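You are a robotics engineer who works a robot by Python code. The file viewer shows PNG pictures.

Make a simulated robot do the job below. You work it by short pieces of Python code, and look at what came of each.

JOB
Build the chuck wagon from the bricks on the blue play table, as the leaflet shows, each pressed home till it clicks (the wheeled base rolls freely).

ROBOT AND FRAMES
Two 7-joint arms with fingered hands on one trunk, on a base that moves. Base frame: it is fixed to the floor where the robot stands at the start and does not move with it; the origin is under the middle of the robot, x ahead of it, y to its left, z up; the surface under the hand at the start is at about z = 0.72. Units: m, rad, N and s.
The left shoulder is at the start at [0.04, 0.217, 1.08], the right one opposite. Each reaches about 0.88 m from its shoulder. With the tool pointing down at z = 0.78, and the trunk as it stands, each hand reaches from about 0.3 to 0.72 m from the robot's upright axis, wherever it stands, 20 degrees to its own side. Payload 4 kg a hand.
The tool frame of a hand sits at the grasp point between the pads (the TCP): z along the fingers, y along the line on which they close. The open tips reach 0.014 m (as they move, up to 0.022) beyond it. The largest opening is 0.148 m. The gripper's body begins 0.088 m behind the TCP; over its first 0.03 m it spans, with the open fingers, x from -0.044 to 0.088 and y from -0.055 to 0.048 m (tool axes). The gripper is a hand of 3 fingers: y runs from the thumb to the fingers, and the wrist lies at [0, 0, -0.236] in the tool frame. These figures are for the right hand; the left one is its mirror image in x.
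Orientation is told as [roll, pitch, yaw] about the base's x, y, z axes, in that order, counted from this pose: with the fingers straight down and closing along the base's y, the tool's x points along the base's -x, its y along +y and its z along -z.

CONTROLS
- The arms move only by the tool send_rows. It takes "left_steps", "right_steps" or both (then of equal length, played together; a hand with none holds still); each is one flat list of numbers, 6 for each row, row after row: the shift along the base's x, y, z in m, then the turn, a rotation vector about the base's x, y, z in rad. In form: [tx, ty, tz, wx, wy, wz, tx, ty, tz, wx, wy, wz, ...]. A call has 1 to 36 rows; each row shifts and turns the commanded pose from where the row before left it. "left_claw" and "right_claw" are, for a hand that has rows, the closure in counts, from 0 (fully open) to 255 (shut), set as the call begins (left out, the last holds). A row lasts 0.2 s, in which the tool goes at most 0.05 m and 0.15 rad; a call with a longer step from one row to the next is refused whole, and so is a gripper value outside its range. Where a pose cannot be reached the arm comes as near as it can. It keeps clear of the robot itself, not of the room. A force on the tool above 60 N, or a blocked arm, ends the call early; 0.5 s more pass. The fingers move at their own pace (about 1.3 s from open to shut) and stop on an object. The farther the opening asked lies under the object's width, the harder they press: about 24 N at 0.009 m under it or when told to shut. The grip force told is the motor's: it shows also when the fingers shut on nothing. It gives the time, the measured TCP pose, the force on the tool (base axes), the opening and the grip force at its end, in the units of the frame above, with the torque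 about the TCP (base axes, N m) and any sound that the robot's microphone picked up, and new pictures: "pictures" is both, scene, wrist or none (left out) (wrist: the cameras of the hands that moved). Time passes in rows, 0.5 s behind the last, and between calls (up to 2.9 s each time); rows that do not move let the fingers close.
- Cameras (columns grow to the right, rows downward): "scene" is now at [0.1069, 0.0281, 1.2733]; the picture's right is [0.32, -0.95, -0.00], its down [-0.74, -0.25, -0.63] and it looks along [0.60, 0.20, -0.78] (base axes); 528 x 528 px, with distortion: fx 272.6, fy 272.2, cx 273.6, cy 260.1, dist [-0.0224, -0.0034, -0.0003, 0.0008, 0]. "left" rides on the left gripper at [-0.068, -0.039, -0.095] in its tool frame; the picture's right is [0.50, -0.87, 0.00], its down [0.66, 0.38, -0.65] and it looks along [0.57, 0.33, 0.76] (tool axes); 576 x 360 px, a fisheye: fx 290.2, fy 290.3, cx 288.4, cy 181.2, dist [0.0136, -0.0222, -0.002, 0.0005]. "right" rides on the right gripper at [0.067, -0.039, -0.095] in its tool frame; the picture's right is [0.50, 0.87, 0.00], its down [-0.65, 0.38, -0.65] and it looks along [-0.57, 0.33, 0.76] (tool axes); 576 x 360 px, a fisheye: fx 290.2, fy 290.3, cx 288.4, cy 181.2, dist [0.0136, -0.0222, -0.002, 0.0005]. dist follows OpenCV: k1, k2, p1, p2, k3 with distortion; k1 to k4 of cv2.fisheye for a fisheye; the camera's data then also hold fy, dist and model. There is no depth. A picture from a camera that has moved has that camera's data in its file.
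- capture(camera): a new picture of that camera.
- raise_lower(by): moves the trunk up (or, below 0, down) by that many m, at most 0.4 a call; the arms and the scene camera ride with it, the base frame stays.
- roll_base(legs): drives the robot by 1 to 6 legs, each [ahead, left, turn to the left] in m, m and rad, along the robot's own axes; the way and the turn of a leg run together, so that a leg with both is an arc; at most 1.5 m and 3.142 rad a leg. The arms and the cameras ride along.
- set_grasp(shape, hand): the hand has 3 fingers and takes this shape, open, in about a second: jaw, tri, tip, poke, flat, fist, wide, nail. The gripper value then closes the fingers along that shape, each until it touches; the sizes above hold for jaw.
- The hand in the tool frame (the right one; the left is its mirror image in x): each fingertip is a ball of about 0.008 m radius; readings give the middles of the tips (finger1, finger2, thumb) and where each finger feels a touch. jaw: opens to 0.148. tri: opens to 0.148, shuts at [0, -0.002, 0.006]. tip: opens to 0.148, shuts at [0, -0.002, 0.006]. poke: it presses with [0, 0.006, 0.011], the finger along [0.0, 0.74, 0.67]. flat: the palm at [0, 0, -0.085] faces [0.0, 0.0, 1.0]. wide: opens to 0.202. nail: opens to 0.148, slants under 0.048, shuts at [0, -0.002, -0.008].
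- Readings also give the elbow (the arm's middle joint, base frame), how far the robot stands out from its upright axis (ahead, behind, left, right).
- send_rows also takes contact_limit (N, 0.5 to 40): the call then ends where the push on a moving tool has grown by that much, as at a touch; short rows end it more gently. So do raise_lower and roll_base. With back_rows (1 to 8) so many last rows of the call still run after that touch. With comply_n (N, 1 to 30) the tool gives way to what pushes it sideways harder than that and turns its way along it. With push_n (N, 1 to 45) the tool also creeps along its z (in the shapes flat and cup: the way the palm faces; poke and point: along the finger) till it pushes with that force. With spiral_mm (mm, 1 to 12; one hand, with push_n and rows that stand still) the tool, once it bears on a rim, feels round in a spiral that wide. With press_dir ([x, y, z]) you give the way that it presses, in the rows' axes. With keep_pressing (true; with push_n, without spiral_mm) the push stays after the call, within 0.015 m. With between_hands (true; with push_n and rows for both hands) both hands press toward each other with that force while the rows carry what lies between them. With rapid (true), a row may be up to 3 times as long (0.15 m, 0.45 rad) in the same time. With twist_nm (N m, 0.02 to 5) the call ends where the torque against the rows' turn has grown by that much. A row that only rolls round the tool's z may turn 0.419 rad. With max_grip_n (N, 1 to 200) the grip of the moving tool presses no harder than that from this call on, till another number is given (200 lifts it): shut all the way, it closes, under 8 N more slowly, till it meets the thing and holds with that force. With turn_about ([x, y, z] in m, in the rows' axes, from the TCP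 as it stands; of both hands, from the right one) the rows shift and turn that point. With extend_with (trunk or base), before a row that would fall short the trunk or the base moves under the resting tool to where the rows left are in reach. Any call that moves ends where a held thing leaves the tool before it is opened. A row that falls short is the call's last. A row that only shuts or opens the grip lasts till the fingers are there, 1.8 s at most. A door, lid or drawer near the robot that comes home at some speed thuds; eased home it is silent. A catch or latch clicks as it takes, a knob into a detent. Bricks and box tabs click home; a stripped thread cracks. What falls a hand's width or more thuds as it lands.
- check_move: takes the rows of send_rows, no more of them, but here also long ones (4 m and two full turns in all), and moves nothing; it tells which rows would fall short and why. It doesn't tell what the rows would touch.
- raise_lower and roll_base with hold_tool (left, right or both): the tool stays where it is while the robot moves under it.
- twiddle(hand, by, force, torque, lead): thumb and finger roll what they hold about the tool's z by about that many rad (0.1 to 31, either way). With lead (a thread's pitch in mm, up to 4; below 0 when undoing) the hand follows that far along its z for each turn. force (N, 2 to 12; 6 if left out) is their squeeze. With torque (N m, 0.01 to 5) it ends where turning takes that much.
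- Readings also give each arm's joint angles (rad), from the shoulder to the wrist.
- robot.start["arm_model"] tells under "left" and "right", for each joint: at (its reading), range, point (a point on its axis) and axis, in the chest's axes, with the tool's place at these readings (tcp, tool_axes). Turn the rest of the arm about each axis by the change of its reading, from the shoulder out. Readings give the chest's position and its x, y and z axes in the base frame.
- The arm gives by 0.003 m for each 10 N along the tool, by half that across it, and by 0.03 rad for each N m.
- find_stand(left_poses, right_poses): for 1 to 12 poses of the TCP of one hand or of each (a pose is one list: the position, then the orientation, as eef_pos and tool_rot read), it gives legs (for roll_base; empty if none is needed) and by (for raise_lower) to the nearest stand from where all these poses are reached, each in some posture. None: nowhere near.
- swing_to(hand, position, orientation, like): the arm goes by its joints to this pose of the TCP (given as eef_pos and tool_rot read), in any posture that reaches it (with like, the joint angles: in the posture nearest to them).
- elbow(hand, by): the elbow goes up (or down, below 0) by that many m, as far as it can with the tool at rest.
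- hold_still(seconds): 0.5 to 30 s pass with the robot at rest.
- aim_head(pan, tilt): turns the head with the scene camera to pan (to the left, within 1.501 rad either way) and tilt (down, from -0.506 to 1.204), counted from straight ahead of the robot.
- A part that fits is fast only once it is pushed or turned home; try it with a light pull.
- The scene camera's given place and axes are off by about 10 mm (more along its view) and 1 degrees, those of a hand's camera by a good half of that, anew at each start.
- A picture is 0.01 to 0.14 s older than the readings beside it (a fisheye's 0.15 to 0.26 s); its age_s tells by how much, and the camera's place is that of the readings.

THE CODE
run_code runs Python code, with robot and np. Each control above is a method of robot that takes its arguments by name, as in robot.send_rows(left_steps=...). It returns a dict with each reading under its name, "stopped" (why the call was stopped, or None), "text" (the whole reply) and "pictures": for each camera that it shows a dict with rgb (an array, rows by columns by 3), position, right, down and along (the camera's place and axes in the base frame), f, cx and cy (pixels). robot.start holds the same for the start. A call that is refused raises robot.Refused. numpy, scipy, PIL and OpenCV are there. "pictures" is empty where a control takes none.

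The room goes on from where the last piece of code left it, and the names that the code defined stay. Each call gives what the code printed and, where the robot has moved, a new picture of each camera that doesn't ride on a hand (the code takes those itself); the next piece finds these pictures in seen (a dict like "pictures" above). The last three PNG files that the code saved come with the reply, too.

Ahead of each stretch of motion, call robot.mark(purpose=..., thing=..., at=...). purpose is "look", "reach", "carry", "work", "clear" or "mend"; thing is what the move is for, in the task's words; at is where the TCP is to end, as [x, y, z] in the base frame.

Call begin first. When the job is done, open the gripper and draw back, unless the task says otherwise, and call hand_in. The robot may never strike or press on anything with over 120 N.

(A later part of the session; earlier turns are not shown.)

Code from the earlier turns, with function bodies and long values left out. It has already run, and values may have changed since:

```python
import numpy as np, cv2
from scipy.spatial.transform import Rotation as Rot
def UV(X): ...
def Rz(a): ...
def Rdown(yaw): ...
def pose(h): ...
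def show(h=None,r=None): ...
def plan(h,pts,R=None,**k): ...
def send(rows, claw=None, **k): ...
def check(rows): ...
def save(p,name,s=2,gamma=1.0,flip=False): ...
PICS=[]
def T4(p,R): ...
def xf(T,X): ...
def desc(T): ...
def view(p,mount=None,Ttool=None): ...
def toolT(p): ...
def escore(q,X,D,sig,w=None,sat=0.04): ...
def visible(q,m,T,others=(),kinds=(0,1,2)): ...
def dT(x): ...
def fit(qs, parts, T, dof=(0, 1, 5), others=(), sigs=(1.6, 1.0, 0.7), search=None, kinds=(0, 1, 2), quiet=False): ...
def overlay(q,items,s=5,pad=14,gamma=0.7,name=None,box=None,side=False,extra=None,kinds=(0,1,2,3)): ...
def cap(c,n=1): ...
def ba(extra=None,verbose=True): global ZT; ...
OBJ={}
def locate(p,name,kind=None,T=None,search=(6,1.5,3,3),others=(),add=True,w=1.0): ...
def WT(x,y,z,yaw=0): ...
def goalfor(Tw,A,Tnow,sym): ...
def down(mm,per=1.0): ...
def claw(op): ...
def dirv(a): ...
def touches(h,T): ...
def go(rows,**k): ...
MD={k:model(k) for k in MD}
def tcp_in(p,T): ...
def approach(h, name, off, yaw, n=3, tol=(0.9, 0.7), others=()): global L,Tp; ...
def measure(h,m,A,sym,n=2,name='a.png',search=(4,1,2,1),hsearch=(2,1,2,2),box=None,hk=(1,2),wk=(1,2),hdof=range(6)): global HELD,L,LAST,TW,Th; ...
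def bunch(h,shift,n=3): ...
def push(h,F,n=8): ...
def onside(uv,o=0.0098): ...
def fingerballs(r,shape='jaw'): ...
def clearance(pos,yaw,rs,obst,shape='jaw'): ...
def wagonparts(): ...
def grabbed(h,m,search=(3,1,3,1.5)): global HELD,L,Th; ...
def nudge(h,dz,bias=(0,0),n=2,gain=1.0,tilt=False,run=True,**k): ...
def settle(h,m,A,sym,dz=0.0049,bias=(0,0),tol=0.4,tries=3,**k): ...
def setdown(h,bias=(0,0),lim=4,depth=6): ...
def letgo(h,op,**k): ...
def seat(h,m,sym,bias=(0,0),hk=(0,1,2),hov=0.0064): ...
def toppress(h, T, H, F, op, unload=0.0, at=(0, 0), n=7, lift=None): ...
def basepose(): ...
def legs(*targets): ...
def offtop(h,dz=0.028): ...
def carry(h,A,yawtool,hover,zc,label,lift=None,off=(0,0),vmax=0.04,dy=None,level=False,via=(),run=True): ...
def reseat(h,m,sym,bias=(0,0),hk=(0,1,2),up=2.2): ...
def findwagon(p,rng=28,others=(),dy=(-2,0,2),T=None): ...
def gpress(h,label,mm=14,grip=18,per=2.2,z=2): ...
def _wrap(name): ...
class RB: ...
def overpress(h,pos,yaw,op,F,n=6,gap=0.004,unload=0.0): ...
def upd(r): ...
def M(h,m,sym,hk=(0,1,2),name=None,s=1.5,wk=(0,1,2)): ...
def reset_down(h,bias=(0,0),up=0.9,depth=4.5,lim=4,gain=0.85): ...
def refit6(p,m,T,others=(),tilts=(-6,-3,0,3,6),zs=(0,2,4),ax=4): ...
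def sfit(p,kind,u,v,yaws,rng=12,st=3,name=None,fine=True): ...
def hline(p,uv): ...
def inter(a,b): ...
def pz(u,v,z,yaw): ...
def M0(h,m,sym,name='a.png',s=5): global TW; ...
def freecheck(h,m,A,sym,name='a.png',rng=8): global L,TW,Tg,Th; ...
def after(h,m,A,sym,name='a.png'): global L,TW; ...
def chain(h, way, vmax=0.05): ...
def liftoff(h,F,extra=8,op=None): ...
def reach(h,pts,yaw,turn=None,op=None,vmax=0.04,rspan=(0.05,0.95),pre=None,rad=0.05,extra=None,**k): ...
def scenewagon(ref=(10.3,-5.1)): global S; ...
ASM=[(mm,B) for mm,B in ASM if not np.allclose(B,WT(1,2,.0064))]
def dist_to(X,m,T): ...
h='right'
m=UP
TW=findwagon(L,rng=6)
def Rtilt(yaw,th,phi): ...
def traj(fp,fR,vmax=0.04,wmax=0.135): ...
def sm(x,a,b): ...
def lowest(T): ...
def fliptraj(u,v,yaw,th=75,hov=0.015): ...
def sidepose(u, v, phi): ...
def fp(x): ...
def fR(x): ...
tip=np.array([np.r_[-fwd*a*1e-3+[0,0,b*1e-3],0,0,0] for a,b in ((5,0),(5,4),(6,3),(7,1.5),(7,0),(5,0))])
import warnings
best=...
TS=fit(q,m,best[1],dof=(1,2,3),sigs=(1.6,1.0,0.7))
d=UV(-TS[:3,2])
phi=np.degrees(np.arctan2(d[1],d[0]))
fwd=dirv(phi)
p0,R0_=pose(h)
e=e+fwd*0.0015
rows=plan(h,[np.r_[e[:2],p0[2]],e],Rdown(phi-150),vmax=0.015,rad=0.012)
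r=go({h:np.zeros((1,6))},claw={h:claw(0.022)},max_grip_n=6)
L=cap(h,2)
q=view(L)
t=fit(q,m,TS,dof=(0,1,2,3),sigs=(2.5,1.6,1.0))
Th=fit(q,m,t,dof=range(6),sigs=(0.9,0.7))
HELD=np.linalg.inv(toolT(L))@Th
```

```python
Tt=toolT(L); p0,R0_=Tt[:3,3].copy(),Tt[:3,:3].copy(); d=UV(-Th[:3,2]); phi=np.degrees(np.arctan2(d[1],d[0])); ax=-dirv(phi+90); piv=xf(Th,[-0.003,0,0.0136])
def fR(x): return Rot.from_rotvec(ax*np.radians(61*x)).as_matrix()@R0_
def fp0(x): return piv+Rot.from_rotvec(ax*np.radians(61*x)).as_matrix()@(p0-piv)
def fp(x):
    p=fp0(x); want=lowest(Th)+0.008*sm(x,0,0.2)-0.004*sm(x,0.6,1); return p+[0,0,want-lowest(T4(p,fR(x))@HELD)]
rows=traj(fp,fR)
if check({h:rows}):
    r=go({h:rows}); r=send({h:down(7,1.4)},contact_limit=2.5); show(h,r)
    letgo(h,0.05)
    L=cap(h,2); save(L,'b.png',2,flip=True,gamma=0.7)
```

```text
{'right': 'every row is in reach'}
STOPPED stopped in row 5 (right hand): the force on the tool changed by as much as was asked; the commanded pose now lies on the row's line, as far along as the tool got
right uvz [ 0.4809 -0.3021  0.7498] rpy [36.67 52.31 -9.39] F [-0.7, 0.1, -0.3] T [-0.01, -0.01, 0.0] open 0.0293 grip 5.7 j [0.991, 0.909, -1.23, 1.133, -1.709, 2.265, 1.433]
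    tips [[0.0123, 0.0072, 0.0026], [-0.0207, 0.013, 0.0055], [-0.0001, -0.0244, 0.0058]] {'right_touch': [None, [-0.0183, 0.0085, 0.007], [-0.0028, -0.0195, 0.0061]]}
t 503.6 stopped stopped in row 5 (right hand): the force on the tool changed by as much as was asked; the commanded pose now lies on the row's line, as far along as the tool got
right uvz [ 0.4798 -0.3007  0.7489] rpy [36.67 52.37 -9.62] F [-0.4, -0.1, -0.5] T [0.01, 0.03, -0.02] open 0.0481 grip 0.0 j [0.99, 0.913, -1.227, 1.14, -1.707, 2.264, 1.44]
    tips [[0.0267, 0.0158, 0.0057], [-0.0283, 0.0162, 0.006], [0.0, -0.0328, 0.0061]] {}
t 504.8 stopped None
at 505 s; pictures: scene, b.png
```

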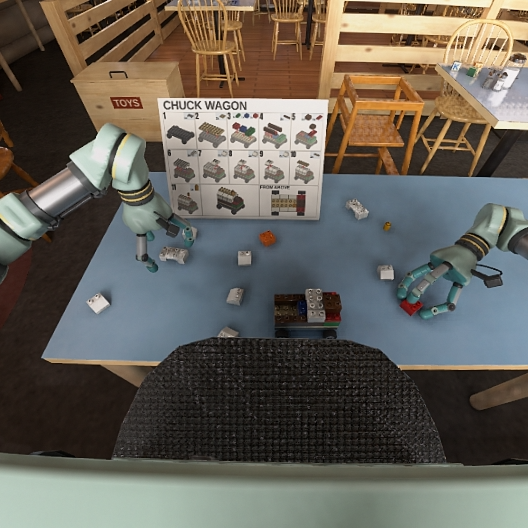

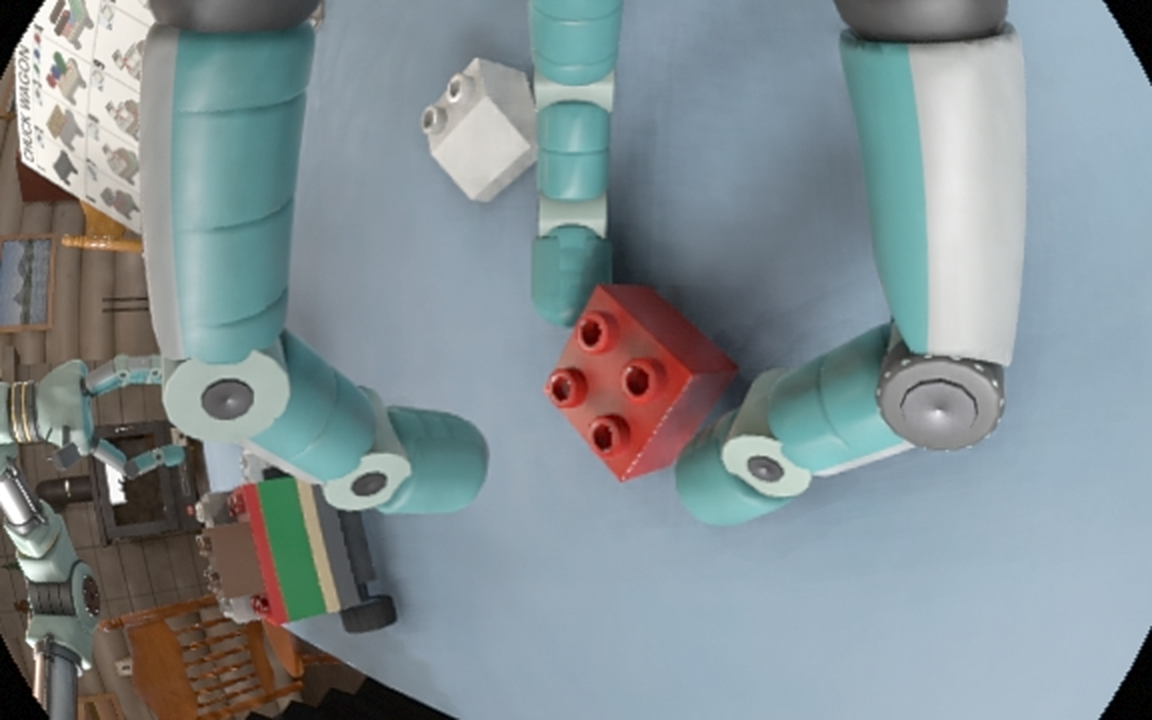

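```python
m=MD['b22']; Tp=sfit(L,'b22',0.479,-0.296,[phi-360+a for a in (-8,-4,0,4,8)],rng=10,st=2); OBJ['red22']=(m,Tp)
yb=desc(Tp)[5]; print(yb)   # part +x = phi side; thumb goes to the part's -x side
yaw=(yb+180+90+180)%360-180; print(yaw)
e=xf(Tp,[0.0025,0,0.0354+0.009]); p0,R0_=pose(h); y0=phi-150; Ra=Rdown(y0); rv=Rot.from_matrix(R0_@Ra.T).as_rotvec()
def fR(x): return Rz((yaw-y0)*sm(x,0.35,1))@Rot.from_rotvec(rv*(1-sm(x,0.05,0.8))).as_matrix()@Ra
def fp(x):
    p=p0+(e-p0)*sm(x,0.1,1); p[2]=p0[2]+(e[2]+0.012-p0[2])*sm(x,0,0.3)-0.012*sm(x,0.6,1); return p
rows=traj(fp,fR)
if check({h:rows}):
    r=go({h:rows[:5]}); r=go({h:rows[5:]},claw={h:claw(0.021)},max_grip_n=200); show(h,r)
    L=cap(h,2); Tp=locate(L,'red22',search=(4,1,3,1.5),add=False); print(tcp_in(L,Tp)); overlay(view(L),[(m,Tp)],s=None,name='a.png',side=True,pad=30)
```

```text
b22 210 right [ 479.84 -302.11  719.7     0.      0.    126.74] score 0.79
126.74
36.74000000000001
{'right': 'every row is in reach'}
right uvz [ 0.4794 -0.3     0.7646] rpy [-0.06  0.06 36.68] F [0.9, 0.7, -0.3] T [0.02, 0.01, 0.0] open 0.0207 grip 0.0 j [1.208, 1.072, -1.386, 2.129, -2.388, 1.874, 1.388]
    tips [[0.0155, 0.0086, 0.0057], [-0.015, 0.0089, 0.004], [-0.0004, -0.0176, 0.0064]] {}
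t 508.9 stopped None
211 red22 [ 480.68 -300.25  717.72    0.      0.    127.21] 
[ 0.6817  1.2034 47.236 ]
at 509 s; pictures: scene, a.png
```

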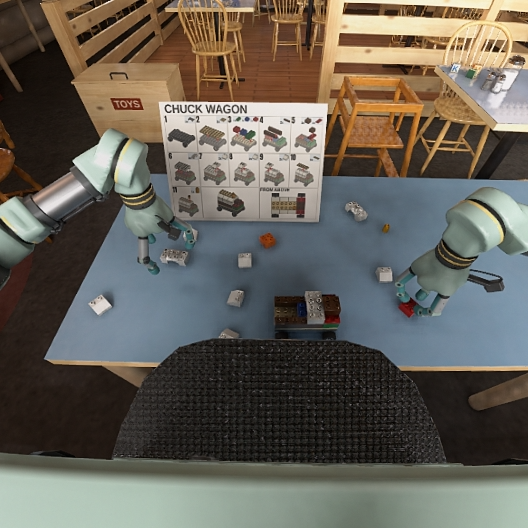

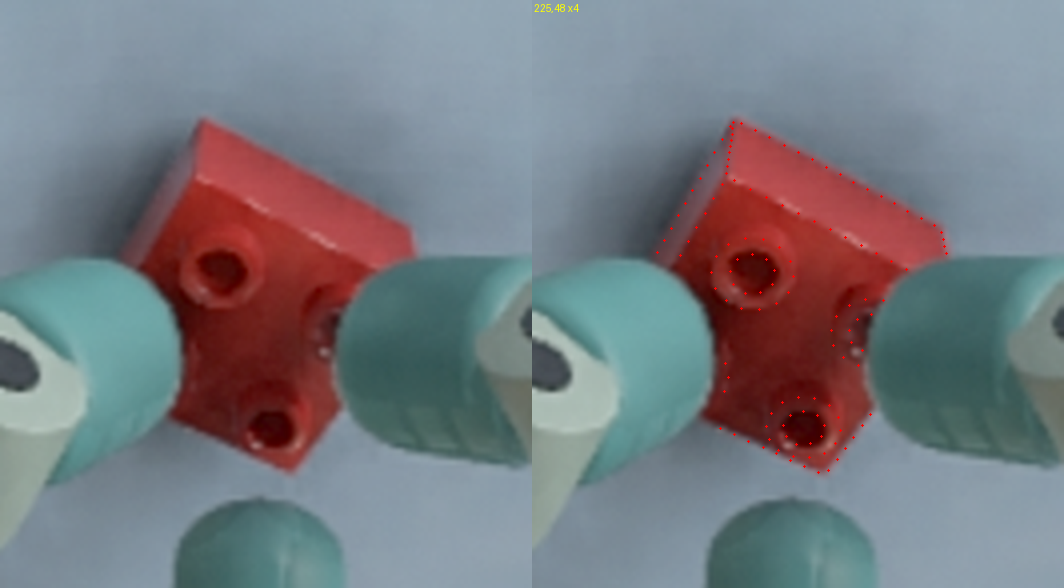

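```python
t=Tp.copy(); t[2,3]+=0.001; Tp=fit(view(L),m,t,sigs=(1.0,0.7)); e=tcp_in(L,Tp); print(e)
d=Tp[:3,:3]@(np.array([2.5,0,e[2]-5])-e)*1e-3
r=send({h:np.r_[[np.r_[d,0,0,np.radians(0.4)]],down(3,3),down(7,0.9)]},contact_limit=2.0); show(h,r)
L=cap(h,2); Tp=fit(view(L),m,Tp,dof=(0,1,2,5),sigs=(1.2,0.9,0.7)); print(tcp_in(L,Tp),(toolT(L)[2,3]-ZT)*1000); touches(h,np.linalg.inv(toolT(L))@Tp)
overlay(view(L),[(m,Tp)],s=None,name='a.png',side=True,pad=30)
```

```text
fit b22 [ 480.45 -300.76  718.72    0.      0.    127.21] n 131 score 0.719
[ 0.9533  0.7078 46.236 ]
STOPPED stopped in row 8 (right hand): the force on the tool changed by as much as was asked; the commanded pose now lies on the row's line, as far along as the tool got
right uvz [ 0.4777 -0.2995  0.7541] rpy [ 0.17  0.06 37.31] F [0.3, 0.5, 1.3] T [0.02, 0.01, 0.02] open 0.0206 grip 0.1 j [1.185, 1.066, -1.391, 2.122, -2.4, 1.852, 1.389]
    tips [[0.0155, 0.0086, 0.0057], [-0.0166, 0.0087, 0.0055], [-0.0004, -0.0176, 0.0064]] {'right_touch': [[0.0121, 0.0071, 0.0111], [-0.0123, 0.0085, 0.0123], None]}
t 511.1 stopped stopped in row 8 (right hand): the force on the tool changed by as much as was asked; the commanded pose now lies on the row's line, as far along as the tool got
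fit b22 [ 480.16 -300.68  717.58    0.      0.    126.92] n 110 score 0.739
[ 2.2295  1.0503 36.2957] 34.17564529775052
   tip [10.7 16.6 30.6] touch [ 9.3 13.2 25.2]
   tip [ 11.1 -15.5  30.8] touch [ 10.8 -11.2  24. ]
   tip [-15.4   0.5  29.9] touch None
at 511 s; pictures: scene, a.png
```

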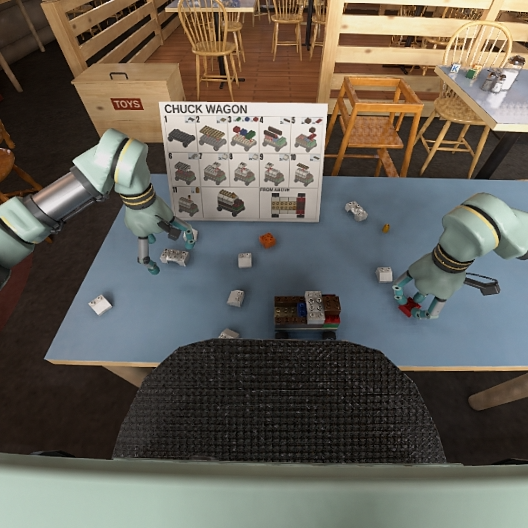

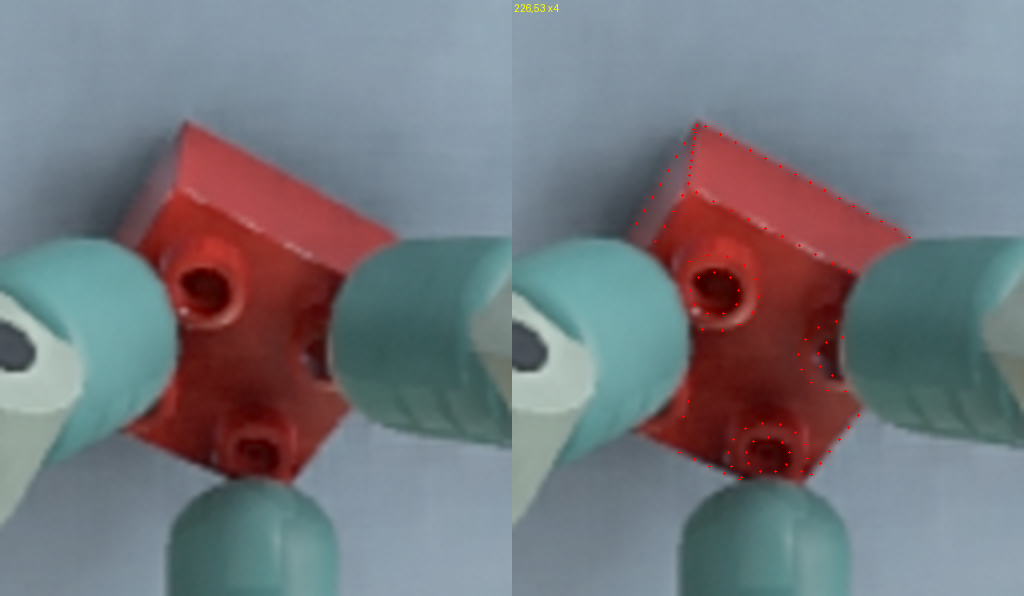

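```python
r=go({h:np.array([[0,0,0.0014,0,0,0],[0,0,0,0,0,0]])},claw={h:claw(0.006)},max_grip_n=4); show(h,r)
grabbed(h,m,search=(2,1,2,2))
r=send({h:np.array([[0,0,z*1e-3,0,0,0] for z in (0.6,0.8,1.2,2.5,4,5)])}); show(h,r)
Tp=toolT(cap(h,1))@HELD; grabbed(h,m,search=(2,1,2,2)); overlay(view(L),[(m,Th)],s=None,name='a.png',side=True,pad=30)
```

```text
right uvz [ 0.4783 -0.2989  0.7551] rpy [ 0.17  0.06 37.31] F [-0.8, -0.3, 0.7] T [-0.01, 0.02, 0.0] open 0.0165 grip 4.2 j [1.187, 1.066, -1.391, 2.126, -2.4, 1.855, 1.391]
    tips [[0.0142, 0.0076, 0.0055], [-0.0144, 0.0081, 0.0049], [0.0003, -0.0142, 0.0052]] {'right_touch': [[0.0118, 0.007, 0.0141], [-0.0123, 0.0068, 0.0133], [-0.0012, -0.0152, 0.0136]]}
t 511.9 stopped None
fit b22 [ 479.65 -301.02  718.64    0.7     0.71  126.28] n 66 score 0.740
held [-0.8602 -2.9481 36.8569]
   tip [ 9.8 15.6 31.3] touch [ 9.4 13.1 22.7]
   tip [ 10.8 -13.   32.3] touch [  9.6 -11.   23.8]
   tip [-11.7   1.3  31.5] touch [-12.6  -0.3  23.1]
STOPPED stopped in row 6 (right hand): the held thing left the tool; the commanded pose is now the measured one
right uvz [ 0.4782 -0.2991  0.7702] rpy [ 0.17 -0.06 37.31] F [-0.1, -0.1, 0.4] T [-0.01, -0.04, 0.01] open 0.0099 grip 3.5 j [1.216, 1.073, -1.382, 2.135, -2.382, 1.885, 1.375]
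    tips [[0.0107, 0.0055, 0.0048], [-0.0107, 0.0063, 0.0055], [0.0005, -0.0117, 0.006]] {}
t 514.2 stopped stopped in row 6 (right hand): the held thing left the tool; the commanded pose is now the measured one
fit b22 [ 479.07 -297.42  726.32    0.93   -0.14  129.26] n 65 score 0.455
held [-2.265   1.5865 42.9058]
at 514 s; pictures: scene, a.png
```

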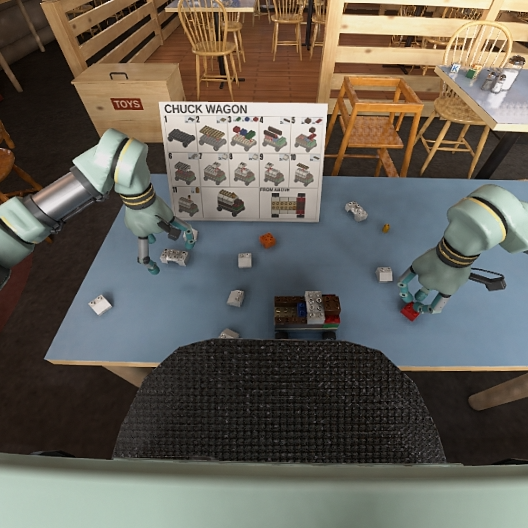

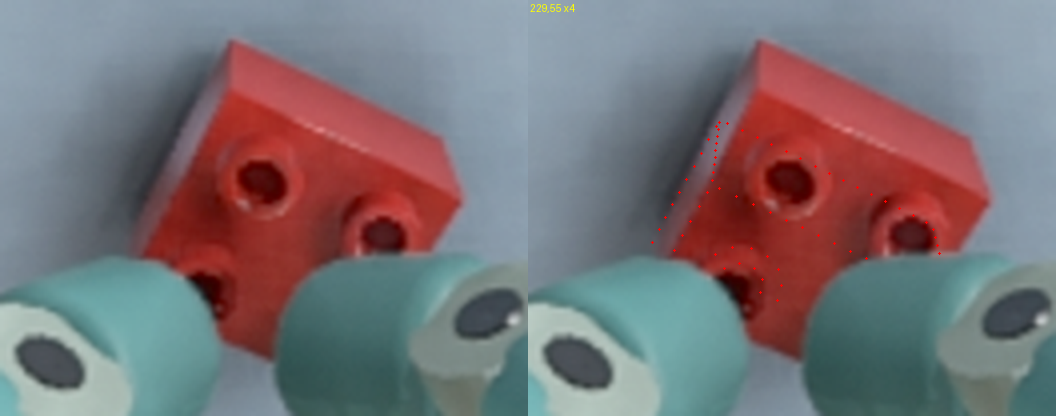

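```python
A=WT(1,2,.0064); wp=wagonparts()
for shape,zc in (('jaw',16.5+6),('jaw',17.5+6),('nail',16.2+0.3),('nail',15+0.3)):
    for nm,a in (('thumb far',0),('thumb rear',90)):
        for hgt in (3.3,5,7,9):
            a_=a+desc(TW)[5]+90
            for r_ in (24.6,30):
                pos=xf(TW@A,[0,0,(hgt+zc)*1e-3])+dirv(a_)*0.0123
                print(shape,zc,nm,hgt,r_,clearance(pos,a_+90,r_,wp,shape),end='   ')
            print()
L=cap(h,2); Tp=locate(L,'red22',search=(6,1.5,4,2),add=False)
```

```text
jaw 22.5 thumb far 3.3 24.6 ['121:8.2(2)', '241:-0.4(2)', '1:-2.9(0)']   jaw 22.5 thumb far 3.3 30 ['121:8.9(0)', '241:-3.5(2)', '1:2.5(0)']   
jaw 22.5 thumb far 5 24.6 ['121:8.8(2)', '241:0.7(2)', '1:-2.4(0)']   jaw 22.5 thumb far 5 30 ['121:9.1(0)', '241:-2.4(2)', '1:2.7(0)']   
jaw 22.5 thumb far 7 24.6 ['121:9.6(2)', '241:2.1(2)', '1:-1.3(0)']   jaw 22.5 thumb far 7 30 ['121:9.4(0)', '241:-1.6(5)', '1:3.3(0)']   
jaw 22.5 thumb far 9 24.6 ['121:10.2(0)', '241:3.1(5)', '1:0.1(0)']   jaw 22.5 thumb far 9 30 ['121:10.0(0)', '241:-0.6(5)', '1:4.2(0)']   
jaw 22.5 thumb rear 3.3 24.6 ['211:-7.6(2)', '331:-7.6(2)', '91:18.2(0)']   jaw 22.5 thumb rear 3.3 30 ['211:-7.4(0)', '331:-7.4(0)', '91:18.5(0)']   
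jaw 22.5 thumb rear 5 24.6 ['211:-6.9(1)', '331:-6.9(1)', '91:18.7(0)']   jaw 22.5 thumb rear 5 30 ['211:-7.0(0)', '331:-7.0(0)', '91:19.9(0)']   
jaw 22.5 thumb rear 7 24.6 ['211:-5.0(1)', '331:-5.0(1)', '91:18.9(0)']   jaw 22.5 thumb rear 7 30 ['211:-7.0(0)', '331:-7.0(0)', '91:21.9(0)']   
jaw 22.5 thumb rear 9 24.6 ['211:-3.6(0)', '331:-3.6(0)', '91:19.3(0)']   jaw 22.5 thumb rear 9 30 ['211:-5.5(0)', '331:-5.5(0)', '91:23.7(0)']   
jaw 23.5 thumb far 3.3 24.6 ['121:8.5(2)', '241:0.2(2)', '1:-2.7(0)']   jaw 23.5 thumb far 3.3 30 ['121:9.0(0)', '241:-2.7(2)', '1:2.6(0)']   
jaw 23.5 thumb far 5 24.6 ['121:9.2(2)', '241:1.4(2)', '1:-1.9(0)']   jaw 23.5 thumb far 5 30 ['121:9.2(0)', '241:-1.9(2)', '1:3.0(0)']   
jaw 23.5 thumb far 7 24.6 ['121:9.9(0)', '241:2.7(5)', '1:-0.6(0)']   jaw 23.5 thumb far 7 30 ['121:9.7(0)', '241:-1.1(5)', '1:3.8(0)']   
jaw 23.5 thumb far 9 24.6 ['121:10.6(0)', '241:3.5(5)', '1:0.9(0)']   jaw 23.5 thumb far 9 30 ['121:10.4(0)', '241:0.0(5)', '1:4.8(0)']   
jaw 23.5 thumb rear 3.3 24.6 ['211:-6.9(1)', '331:-6.9(1)', '91:18.6(0)']   jaw 23.5 thumb rear 3.3 30 ['211:-7.0(0)', '331:-7.0(0)', '91:19.2(0)']   
jaw 23.5 thumb rear 5 24.6 ['211:-6.0(1)', '331:-6.0(1)', '91:18.8(0)']   jaw 23.5 thumb rear 5 30 ['211:-7.0(0)', '331:-7.0(0)', '91:20.9(0)']   
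jaw 23.5 thumb rear 7 24.6 ['211:-4.0(0)', '331:-4.0(0)', '91:19.1(0)']   jaw 23.5 thumb rear 7 30 ['211:-6.4(0)', '331:-6.4(0)', '91:22.9(0)']   
jaw 23.5 thumb rear 9 24.6 ['211:-3.0(0)', '331:-3.0(0)', '91:19.6(0)']   jaw 23.5 thumb rear 9 30 ['211:-4.6(0)', '331:-4.6(0)', '91:23.9(0)']   
nail 16.5 thumb far 3.3 24.6 ['121:10.8(2)', '241:-2.4(6)', '1:0.8(1)']   nail 16.5 thumb far 3.3 30 ['121:11.0(0)', '241:-6.0(5)', '1:5.6(0)']   
nail 16.5 thumb far 5 24.6 ['121:11.8(2)', '241:-1.3(5)', '1:2.3(1)']   nail 16.5 thumb far 5 30 ['121:11.8(0)', '241:-5.9(5)', '1:6.3(1)']   
nail 16.5 thumb far 7 24.6 ['121:13.0(2)', '241:-0.9(5)', '1:4.2(1)']   nail 16.5 thumb far 7 30 ['121:12.9(0)', '241:-5.2(5)', '1:7.4(1)']   
nail 16.5 thumb far 9 24.6 ['121:14.3(0)', '241:-0.1(5)', '1:6.1(1)']   nail 16.5 thumb far 9 30 ['121:14.1(0)', '241:-3.9(5)', '1:8.7(1)']   
nail 16.5 thumb rear 3.3 24.6 ['211:-2.3(2)', '331:-2.3(2)', '91:20.0(0)']   nail 16.5 thumb rear 3.3 30 ['211:-3.3(0)', '331:-3.3(0)', '91:24.2(0)']   
nail 16.5 thumb rear 5 24.6 ['211:-0.7(0)', '331:-0.7(0)', '91:20.5(0)']   nail 16.5 thumb rear 5 30 ['211:-1.6(0)', '331:-1.6(0)', '91:24.7(0)']   
nail 16.5 thumb rear 7 24.6 ['211:1.1(0)', '331:1.1(0)', '91:21.3(0)']   nail 16.5 thumb rear 7 30 ['211:0.4(0)', '331:0.4(0)', '91:25.4(0)']   
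nail 16.5 thumb rear 9 24.6 ['211:3.0(0)', '331:3.0(0)', '91:22.2(0)']   nail 16.5 thumb rear 9 30 ['211:2.3(0)', '331:2.3(0)', '91:26.2(0)']   
nail 15.3 thumb far 3.3 24.6 ['121:10.2(2)', '241:-3.2(6)', '1:0.3(1)']   nail 15.3 thumb far 3.3 30 ['121:10.5(0)', '241:-6.0(5)', '1:4.8(0)']   
nail 15.3 thumb far 5 24.6 ['121:11.1(2)', '241:-2.0(6)', '1:1.2(1)']   nail 15.3 thumb far 5 30 ['121:11.2(0)', '241:-6.0(5)', '1:5.9(0)']   
nail 15.3 thumb far 7 24.6 ['121:12.3(2)', '241:-1.2(5)', '1:3.0(1)']   nail 15.3 thumb far 7 30 ['121:12.2(0)', '241:-5.7(5)', '1:6.7(1)']   
nail 15.3 thumb far 9 24.6 ['121:13.5(0)', '241:-0.6(5)', '1:4.9(1)']   nail 15.3 thumb far 9 30 ['121:13.4(0)', '241:-4.7(5)', '1:7.9(1)']   
nail 15.3 thumb rear 3.3 24.6 ['211:-3.4(2)', '331:-3.4(2)', '91:19.6(0)']   nail 15.3 thumb rear 3.3 30 ['211:-4.5(0)', '331:-4.5(0)', '91:23.9(0)']   
nail 15.3 thumb rear 5 24.6 ['211:-1.8(2)', '331:-1.8(2)', '91:20.1(0)']   nail 15.3 thumb rear 5 30 ['211:-2.8(0)', '331:-2.8(0)', '91:24.4(0)']   
nail 15.3 thumb rear 7 24.6 ['211:0.0(0)', '331:0.0(0)', '91:20.8(0)']   nail 15.3 thumb rear 7 30 ['211:-0.8(0)', '331:-0.8(0)', '91:25.0(0)']   
nail 15.3 thumb rear 9 24.6 ['211:1.8(0)', '331:1.8(0)', '91:21.7(0)']   nail 15.3 thumb rear 9 30 ['211:1.2(0)', '331:1.2(0)', '91:25.7(0)']   
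216 red22 [ 475.45 -299.01  719.52    0.      0.    131.57]
at 514 s; pictures: none, as the robot has not moved
```

```python
OBJ['red22']=(m,Tp); yaw=desc(Tp)[5]-90; tgt=xf(Tp,[-0.022,0,0.0228]); p0,_=pose(h)
print(clearance(tgt,yaw,34,[OBJ['s6'],OBJ['red22']]))
r=go({h:plan(h,[np.r_[tgt[:2],p0[2]-0.002]],Rdown(yaw),n=4)},claw={h:claw(0.052)},max_grip_n=200)
L=cap(h,2); Tp=locate(L,'red22',search=(3,1,2,1),add=False)
approach(h,'red22',(-22,0,23.0),yaw,n=3,tol=(1.3,1.2))
r=go({h:np.zeros((1,6))},claw={h:claw(0.024)},max_grip_n=4); show(h,r)
grabbed(h,m,search=(4,1,4,2)); overlay(view(L),[(m,Th)],s=None,name='a.png',side=True,pad=30)
```

```text
['71:5.6(0)', '191:5.6(0)', '311:32.2(0)']
217 red22 [ 475.18 -300.07  719.69    0.      0.    131.16] 
fit b22 [ 471.17 -301.52  717.03    0.      0.    131.64] n 189 score 0.756
  err [-0.94 -4.41  2.02]
fit b22 [ 470.9  -302.51  719.04    0.      0.    132.05] n 197 score 0.740
  err [-0.21 -1.03 -0.45]
right uvz [ 0.4869 -0.3181  0.7421] rpy [-0.11  0.11 41.55] F [-0.4, -0.6, 0.1] T [-0.04, 0.0, -0.05] open 0.0506 grip 0.0 j [1.166, 1.089, -1.403, 2.065, -2.391, 1.798, 1.267]
    tips [[0.0292, 0.0172, 0.0062], [-0.0292, 0.0168, 0.006], [0.0005, -0.0338, 0.0064]] {}
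t 517.4 stopped None
right uvz [ 0.4869 -0.3181  0.742 ] rpy [ 0.06  0.23 41.38] F [0.3, 0.3, 0.3] T [-0.04, 0.03, 0.0] open 0.0343 grip 4.1 j [1.166, 1.089, -1.403, 2.065, -2.391, 1.798, 1.267]
    tips [[0.0222, 0.0108, 0.0058], [-0.0222, 0.01, 0.0052], [0.0, -0.0212, 0.0043]] {'right_touch': [[0.0165, 0.0108, 0.0049], [-0.0161, 0.0102, 0.0058], None]}
t 522.5 stopped None
fit b22 [ 475.77 -304.09  720.47   -0.54    3.19  131.41] n 175 score 0.769
held [-1.4635 17.7758 21.0109]
   tip [-7.9 23.5 15.1] touch [-7.9 17.7 15.9]
   tip [ -8.6 -21.   15.1] touch [ -8.4 -14.8  14.6]
   tip [-39.9   1.2  14.5] touch None
at 523 s; pictures: scene, a.png
```

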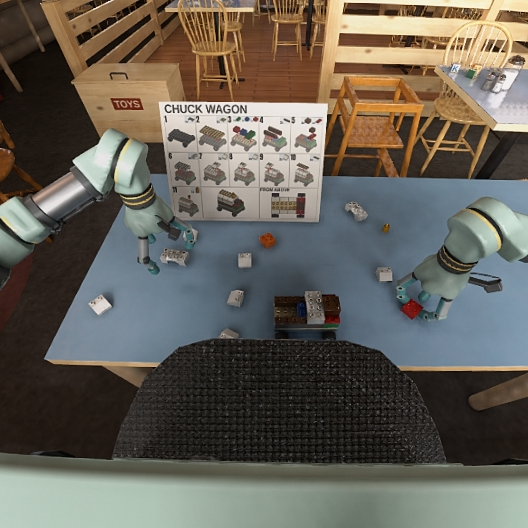

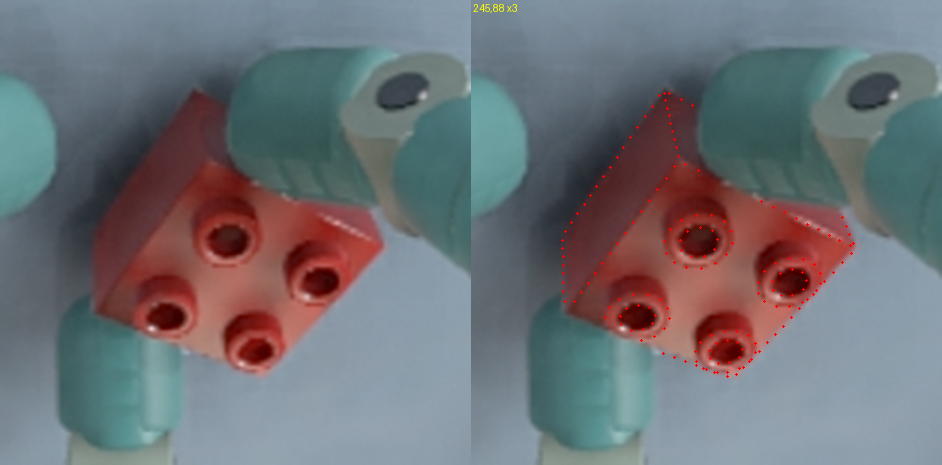

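```python
SYM=90
def carry2(h,A,yawtool,hover,zc,label,purpose='carry',**k):
    rows=carry(h,A,yawtool,hover,zc,label,run=False,**k); e=pose(h)[0]+rows[h][:,:3].sum(0)
    robot.mark(purpose=purpose,thing=label,at=(e-[0,0,hover]).tolist()); r=go(rows); show(h,r)
carry2(h,A,90,0.027,0.83,'red 2x2 brick',purpose='mend',level=True,off=(-3,0))
M0(h,m,90,s=6)
```

```text
tool yaw 41.50026609012558 -> 92.07209247133515 13 rows; tilt [-1.4  2.9 -0. ]
{'right': 'every row is in reach'}
right uvz [ 0.4588 -0.0093  0.8023] rpy [ 3.21  0.52 91.86] F [0.2, -0.5, 0.2] T [0.02, -0.01, 0.0] open 0.0343 grip 3.6 j [1.414, 0.265, -1.524, 1.972, -2.321, 2.007, 1.016]
    tips [[0.0222, 0.0107, 0.0044], [-0.0222, 0.01, 0.0052], [0.0, -0.0212, 0.0043]] {'right_touch': [[0.0158, 0.0109, 0.0049], [-0.0156, 0.0103, 0.0046], None]}
t 528.8 stopped None
fit b22 [ 440.93   -9.32  782.15    0.43    0.33 -178.04] n 176 score 0.791
fit base [441.96 -62.63 751.76   0.     0.   -87.87] n 860 score 0.827
OFF mm [-5.31  0.95 23.99] deg [ 0.33 -0.43 -0.17] | all edges [-5.32  1.   24.  ] | held [-1.19 17.51 21.18]
   tip [-7.8 23.4 16.4] touch [-7.6 17.  15.9]
   tip [ -8.5 -21.   15.4] touch [ -8.3 -14.4  16.1]
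   tip [-39.7   1.2  14.4] touch None
at 529 s; pictures: scene, a.png
```

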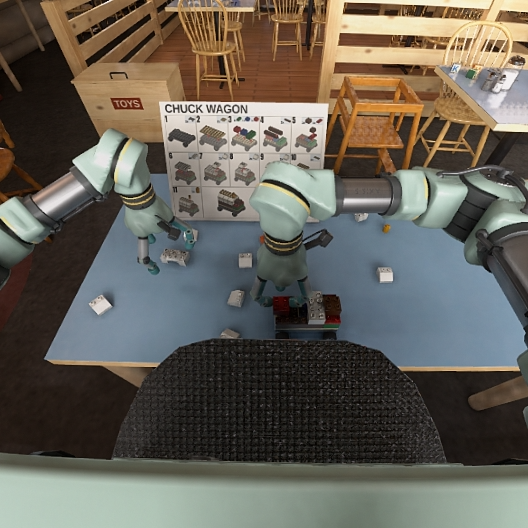

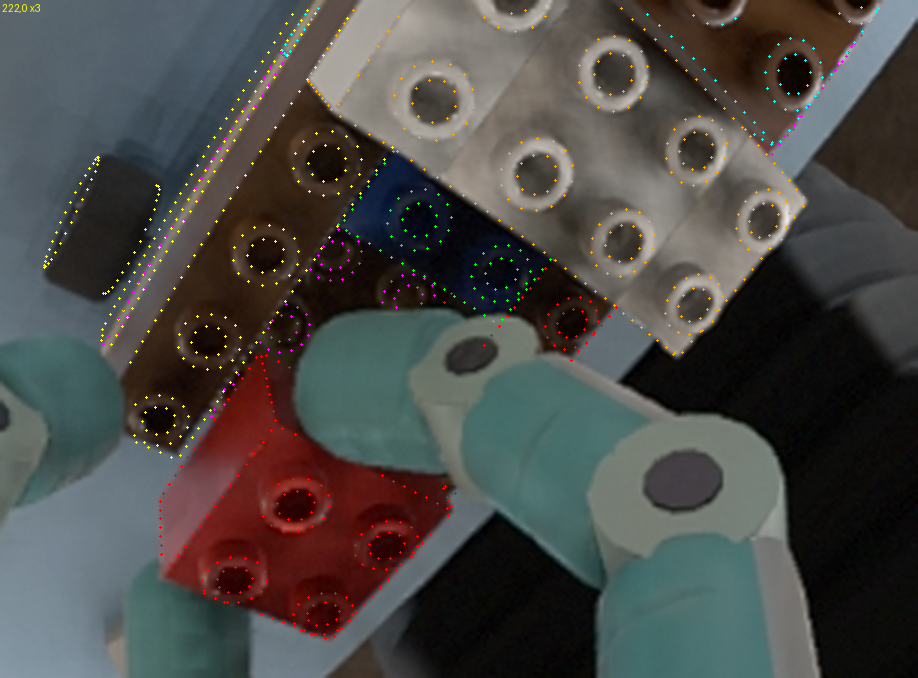

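```python
nudge(h,0.0212,bias=(-0.5,0)); M(h,m,90)
```

```text
fit b22 [ 440.19  -14.17  780.74    0.46    0.32 -177.59] n 175 score 0.767
fit base [442.14 -62.42 752.31   0.     0.   -87.88] n 842 score 0.805
OFF mm [-0.3  -0.17 22.03] deg [ 0.32 -0.46  0.28] | all edges [-0.31 -0.08 22.11] | held [-1.23 17.51 21.18]
at 532 s; pictures: scene
```

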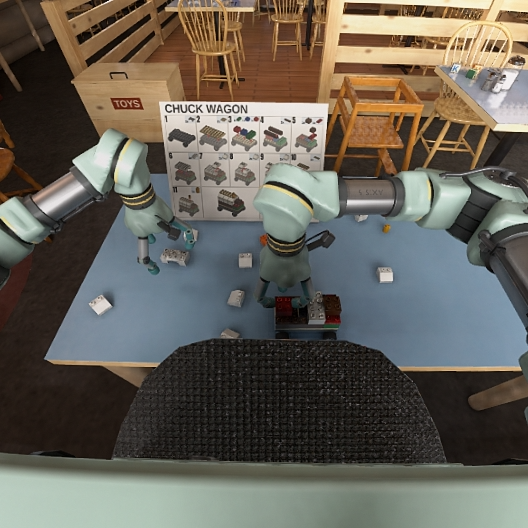

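```python
r=send({h:np.r_[down(5,1.25),down(9.5,2.4)]},contact_limit=2.5); show(h,r); M(h,m,90,name='a.png'); touches(h,np.linalg.inv(toolT(L))@TW@A)
```

```text
right uvz [ 0.458  -0.015   0.7863] rpy [ 3.27  0.63 92.26] F [0.0, 1.2, 1.1] T [-0.01, 0.05, 0.01] open 0.0346 grip 4.0 j [1.386, 0.281, -1.546, 1.979, -2.344, 1.983, 1.012]
    tips [[0.0222, 0.0107, 0.0044], [-0.0222, 0.01, 0.0052], [0.0, -0.0212, 0.0043]] {'right_touch': [[0.016, 0.0113, 0.0049], [-0.0161, 0.0096, 0.0045], None]}
t 536.1 stopped None
fit b22 [ 440.4   -15.96  766.88    1.13    1.11 -177.19] n 174 score 0.663
fit base [442.05 -62.11 752.1    0.     0.   -88.11] n 816 score 0.880
OFF mm [ 1.83 -0.12  8.38] deg [ 1.12 -1.12  0.91] | all edges [ 1.81 -0.08  8.39] | held [-0.3  16.95 20.45]
   tip [24.1  7.2 24.3] touch [17.9  6.5 23.8]
   tip [-20.3   7.5  23. ] touch [-14.2   8.   23.7]
   tip [ 1.7 38.9 22.3] touch None
at 536 s; pictures: scene, a.png
```

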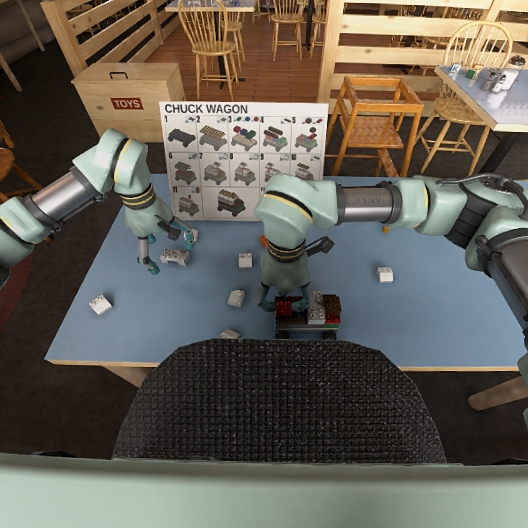

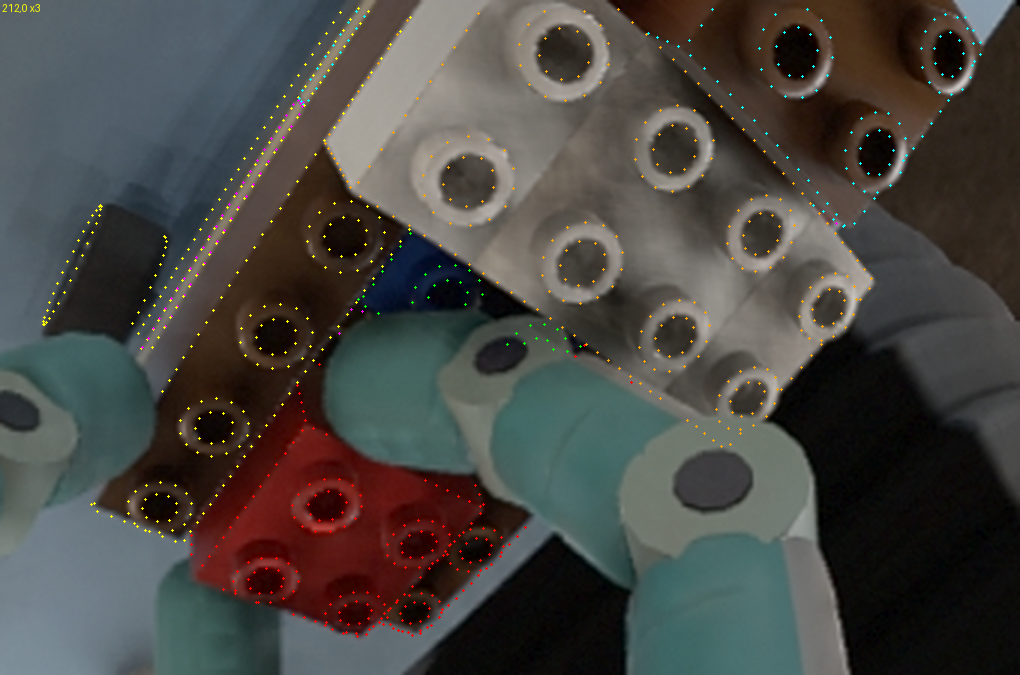

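```python
def M2(h,m,sym,H0,dof=(0,1,5),n=3,name=None,hk=(0,1,2),s=1.5):
    global TW,HELD,LAST,L,Th
    L=p=cap(h,n); Tt=toolT(p); q=view(p); o=[(m,Tt@H0)]
    t=fit(q,ASM,TW,search=(s,0.75,0.5,0.5),sigs=(1.3,0.9),others=o,quiet=True); TW=fit(q,ASM,t,dof=(0,1,2,5),sigs=(0.9,0.7),others=o)
    Th=fit(q,m,Tt@H0,dof=dof,search=(1,1,0,1),sigs=(1.1,0.8,0.7),others=wagonparts(),kinds=hk); HELD=np.linalg.inv(Tt)@Th
    Tg=goalfor(TW,A,Th,sym); E=np.linalg.inv(TW)@Th; Eg=np.linalg.inv(TW)@Tg
    rv=np.degrees(Rot.from_matrix(E[:3,:3]@Eg[:3,:3].T).as_rotvec()); off=(E[:3,3]-Eg[:3,3])*1000
    print('OFF mm',off.round(2),'deg',rv.round(2),'| held',(HELD[:3,3]*1000).round(2))
    if name: overlay(q,[(m,Th)]+wagonparts(),s=3,name=name)
    LAST=dict(p=p,Tt=Tt,Th=Th,Tg=Tg,off=off,rv=rv); return LAST
pp=PICS[-2]; t=fit(view(pp),m,toolT(pp)@HELD,dof=range(6),sigs=(1.2,0.9,0.7)); H0=np.linalg.inv(toolT(pp))@t; print(H0[:3,3]*1000)
M2(h,m,90,H0); M2(h,m,90,H0,dof=range(6))
```

```text
fit b22 [ 440.16  -14.15  780.71    0.45    0.27 -177.63] n 176 score 0.763
[-1.2527 17.5362 21.2159]
fit base [442.02 -62.1  752.43   0.     0.   -88.06] n 816 score 0.896
fit b22 [ 439.53  -15.23  766.14    0.48    0.31 -177.03] n 149 score 0.756
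OFF mm [ 1.07 -0.89  7.31] deg [ 0.31 -0.48  1.02] | held [-1.07 17.69 21.23]
fit base [442.01 -62.11 752.42   0.     0.   -88.06] n 814 score 0.883
fit b22 [ 440.53  -16.05  767.06    1.16    1.28 -177.26] n 146 score 0.753
OFF mm [1.93 0.08 8.23] deg [ 1.29 -1.15  0.79] | held [-0.19 16.78 20.26]
at 541 s; pictures: none, as the robot has not moved
```

```python
go({h:np.array([np.r_[TW[:3,:3]@np.array([-1.7,0.15,-0.8])*1e-3,0,0,np.radians(-0.5)],[0,0,-0.001,0,0,0]])})
M2(h,m,90,HELD,dof=range(6)); show(h)
```

```text
fit base [441.03 -59.75 751.99   0.     0.   -87.93] n 819 score 0.871
fit b22 [ 439.67  -13.45  766.16    1.16    1.23 -177.65] n 148 score 0.745
OFF mm [1.69 0.32 7.76] deg [ 1.23 -1.16  0.27] | held [ 0.01 16.62 20.02]
right uvz [ 0.4568 -0.0128  0.7861] rpy [ 3.27  0.63 91.97] F [-0.4, 0.1, -0.4] T [0.04, -0.01, 0.0] open 0.0346 grip 4.2 j [1.382, 0.276, -1.546, 1.974, -2.346, 1.983, 1.021]
    tips [[0.0222, 0.0107, 0.0044], [-0.0222, 0.01, 0.0052], [0.0, -0.0212, 0.0043]] {}
t 543.5 stopped None
at 544 s; pictures: scene
```

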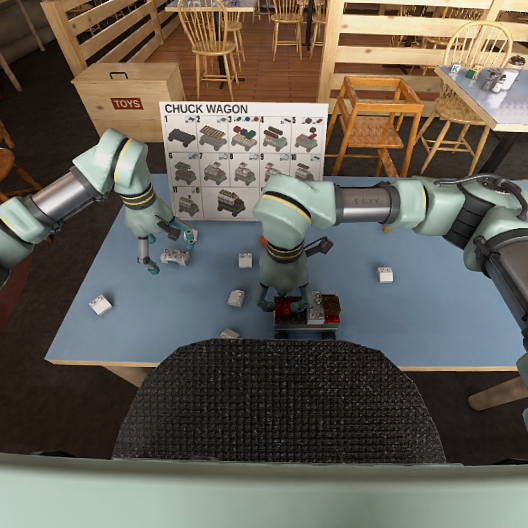

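```python
r=send({h:down(3.0,0.75)},contact_limit=2.0); show(h,r); M2(h,m,90,HELD,dof=range(6)); touches(h,np.linalg.inv(toolT(L))@TW@A)
```

```text
right uvz [ 0.4579 -0.0128  0.7817] rpy [ 3.27  0.74 91.86] F [0.6, 1.1, 2.6] T [-0.01, -0.01, -0.02] open 0.0343 grip 4.2 j [1.377, 0.278, -1.552, 1.972, -2.351, 1.977, 1.021]
    tips [[0.0222, 0.0107, 0.0044], [-0.0222, 0.01, 0.0052], [0.0, -0.0212, 0.0043]] {'right_touch': [[0.019, 0.0109, 0.0057], [-0.0154, 0.0099, 0.0047], [-0.0002, -0.015, 0.0052]]}
t 547.2 stopped None
fit base [441.64 -61.36 751.97   0.     0.   -88.04] n 810 score 0.867
fit b22 [ 440.87  -14.74  763.22    1.69    1.42 -177.44] n 147 score 0.797
OFF mm [1.38 0.82 4.86] deg [ 1.43 -1.69  0.58] | held [ 0.51 16.29 19.38]
   tip [22.9  7.2 19.8] touch [19.7  7.  18.4]
   tip [-21.5   8.   18.4] touch [-14.7   8.1  18.9]
   tip [ 0.8 39.1 17.7] touch [ 0.6 32.9 17.2]
at 548 s; pictures: scene
```

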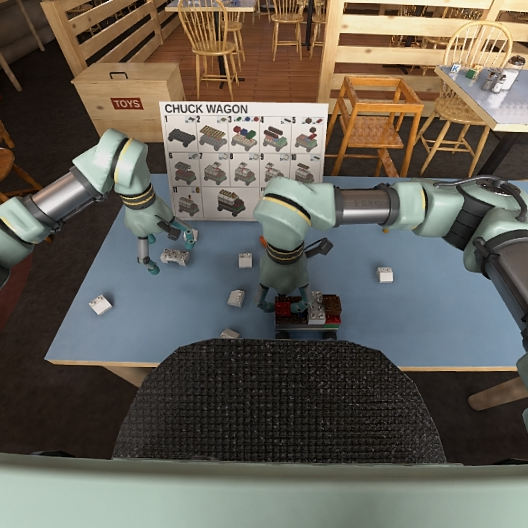

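```python
def rot_about(h,axis,deg,point):
    p=toolT(L)[:3,3]; rv=np.asarray(axis)*np.radians(deg); return np.r_[Rot.from_rotvec(rv).apply(p-point)+point-p,rv]
row=rot_about(h,TW[:3,1],2.0,xf(TW@A,[0,0,0.019]))
r=send({h:np.r_[[[0,0,0.0018,0,0,0]],[row],down(3.0,0.75)]}); show(h,r); M2(h,m,90,HELD,dof=range(6),name='a.png'); touches(h,np.linalg.inv(toolT(L))@TW@A)
print('top',(xf(np.linalg.inv(TW@A)@Th,[0,0,0.0232])*1000).round(2))
```

```text
right uvz [ 0.4582 -0.0125  0.7809] rpy [ 3.38 -1.26 91.8 ] F [0.3, -0.8, 2.6] T [-0.06, 0.01, -0.03] open 0.0343 grip 4.2 j [1.36, 0.297, -1.532, 1.984, -2.351, 1.955, 1.021]
    tips [[0.0207, 0.0107, 0.005], [-0.0222, 0.01, 0.0052], [0.0, -0.0212, 0.0043]] {'right_touch': [[0.0198, 0.0112, 0.0048], [-0.0161, 0.01, 0.005], [0.0003, -0.0138, 0.0049]]}
t 551.0 stopped None
fit base [441.66 -61.79 752.09   0.     0.   -88.01] n 807 score 0.902
fit b22 [ 441.16  -13.51  763.45    0.42    0.54 -177.87] n 143 score 0.812
OFF mm [-0.27  1.18  4.96] deg [ 0.54 -0.42  0.14] | held [ 0.65 16.09 18.63]
   tip [20.1  7.3 17.8] touch [19.2  6.8 18.1]
   tip [-22.8   8.1  18.5] touch [-16.7   8.1  18.6]
   tip [-0.5 39.3 17.1] touch [-0.2 31.8 16.9]
top [-0.44  0.96 28.16]
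at 551 s; pictures: scene, a.png
```

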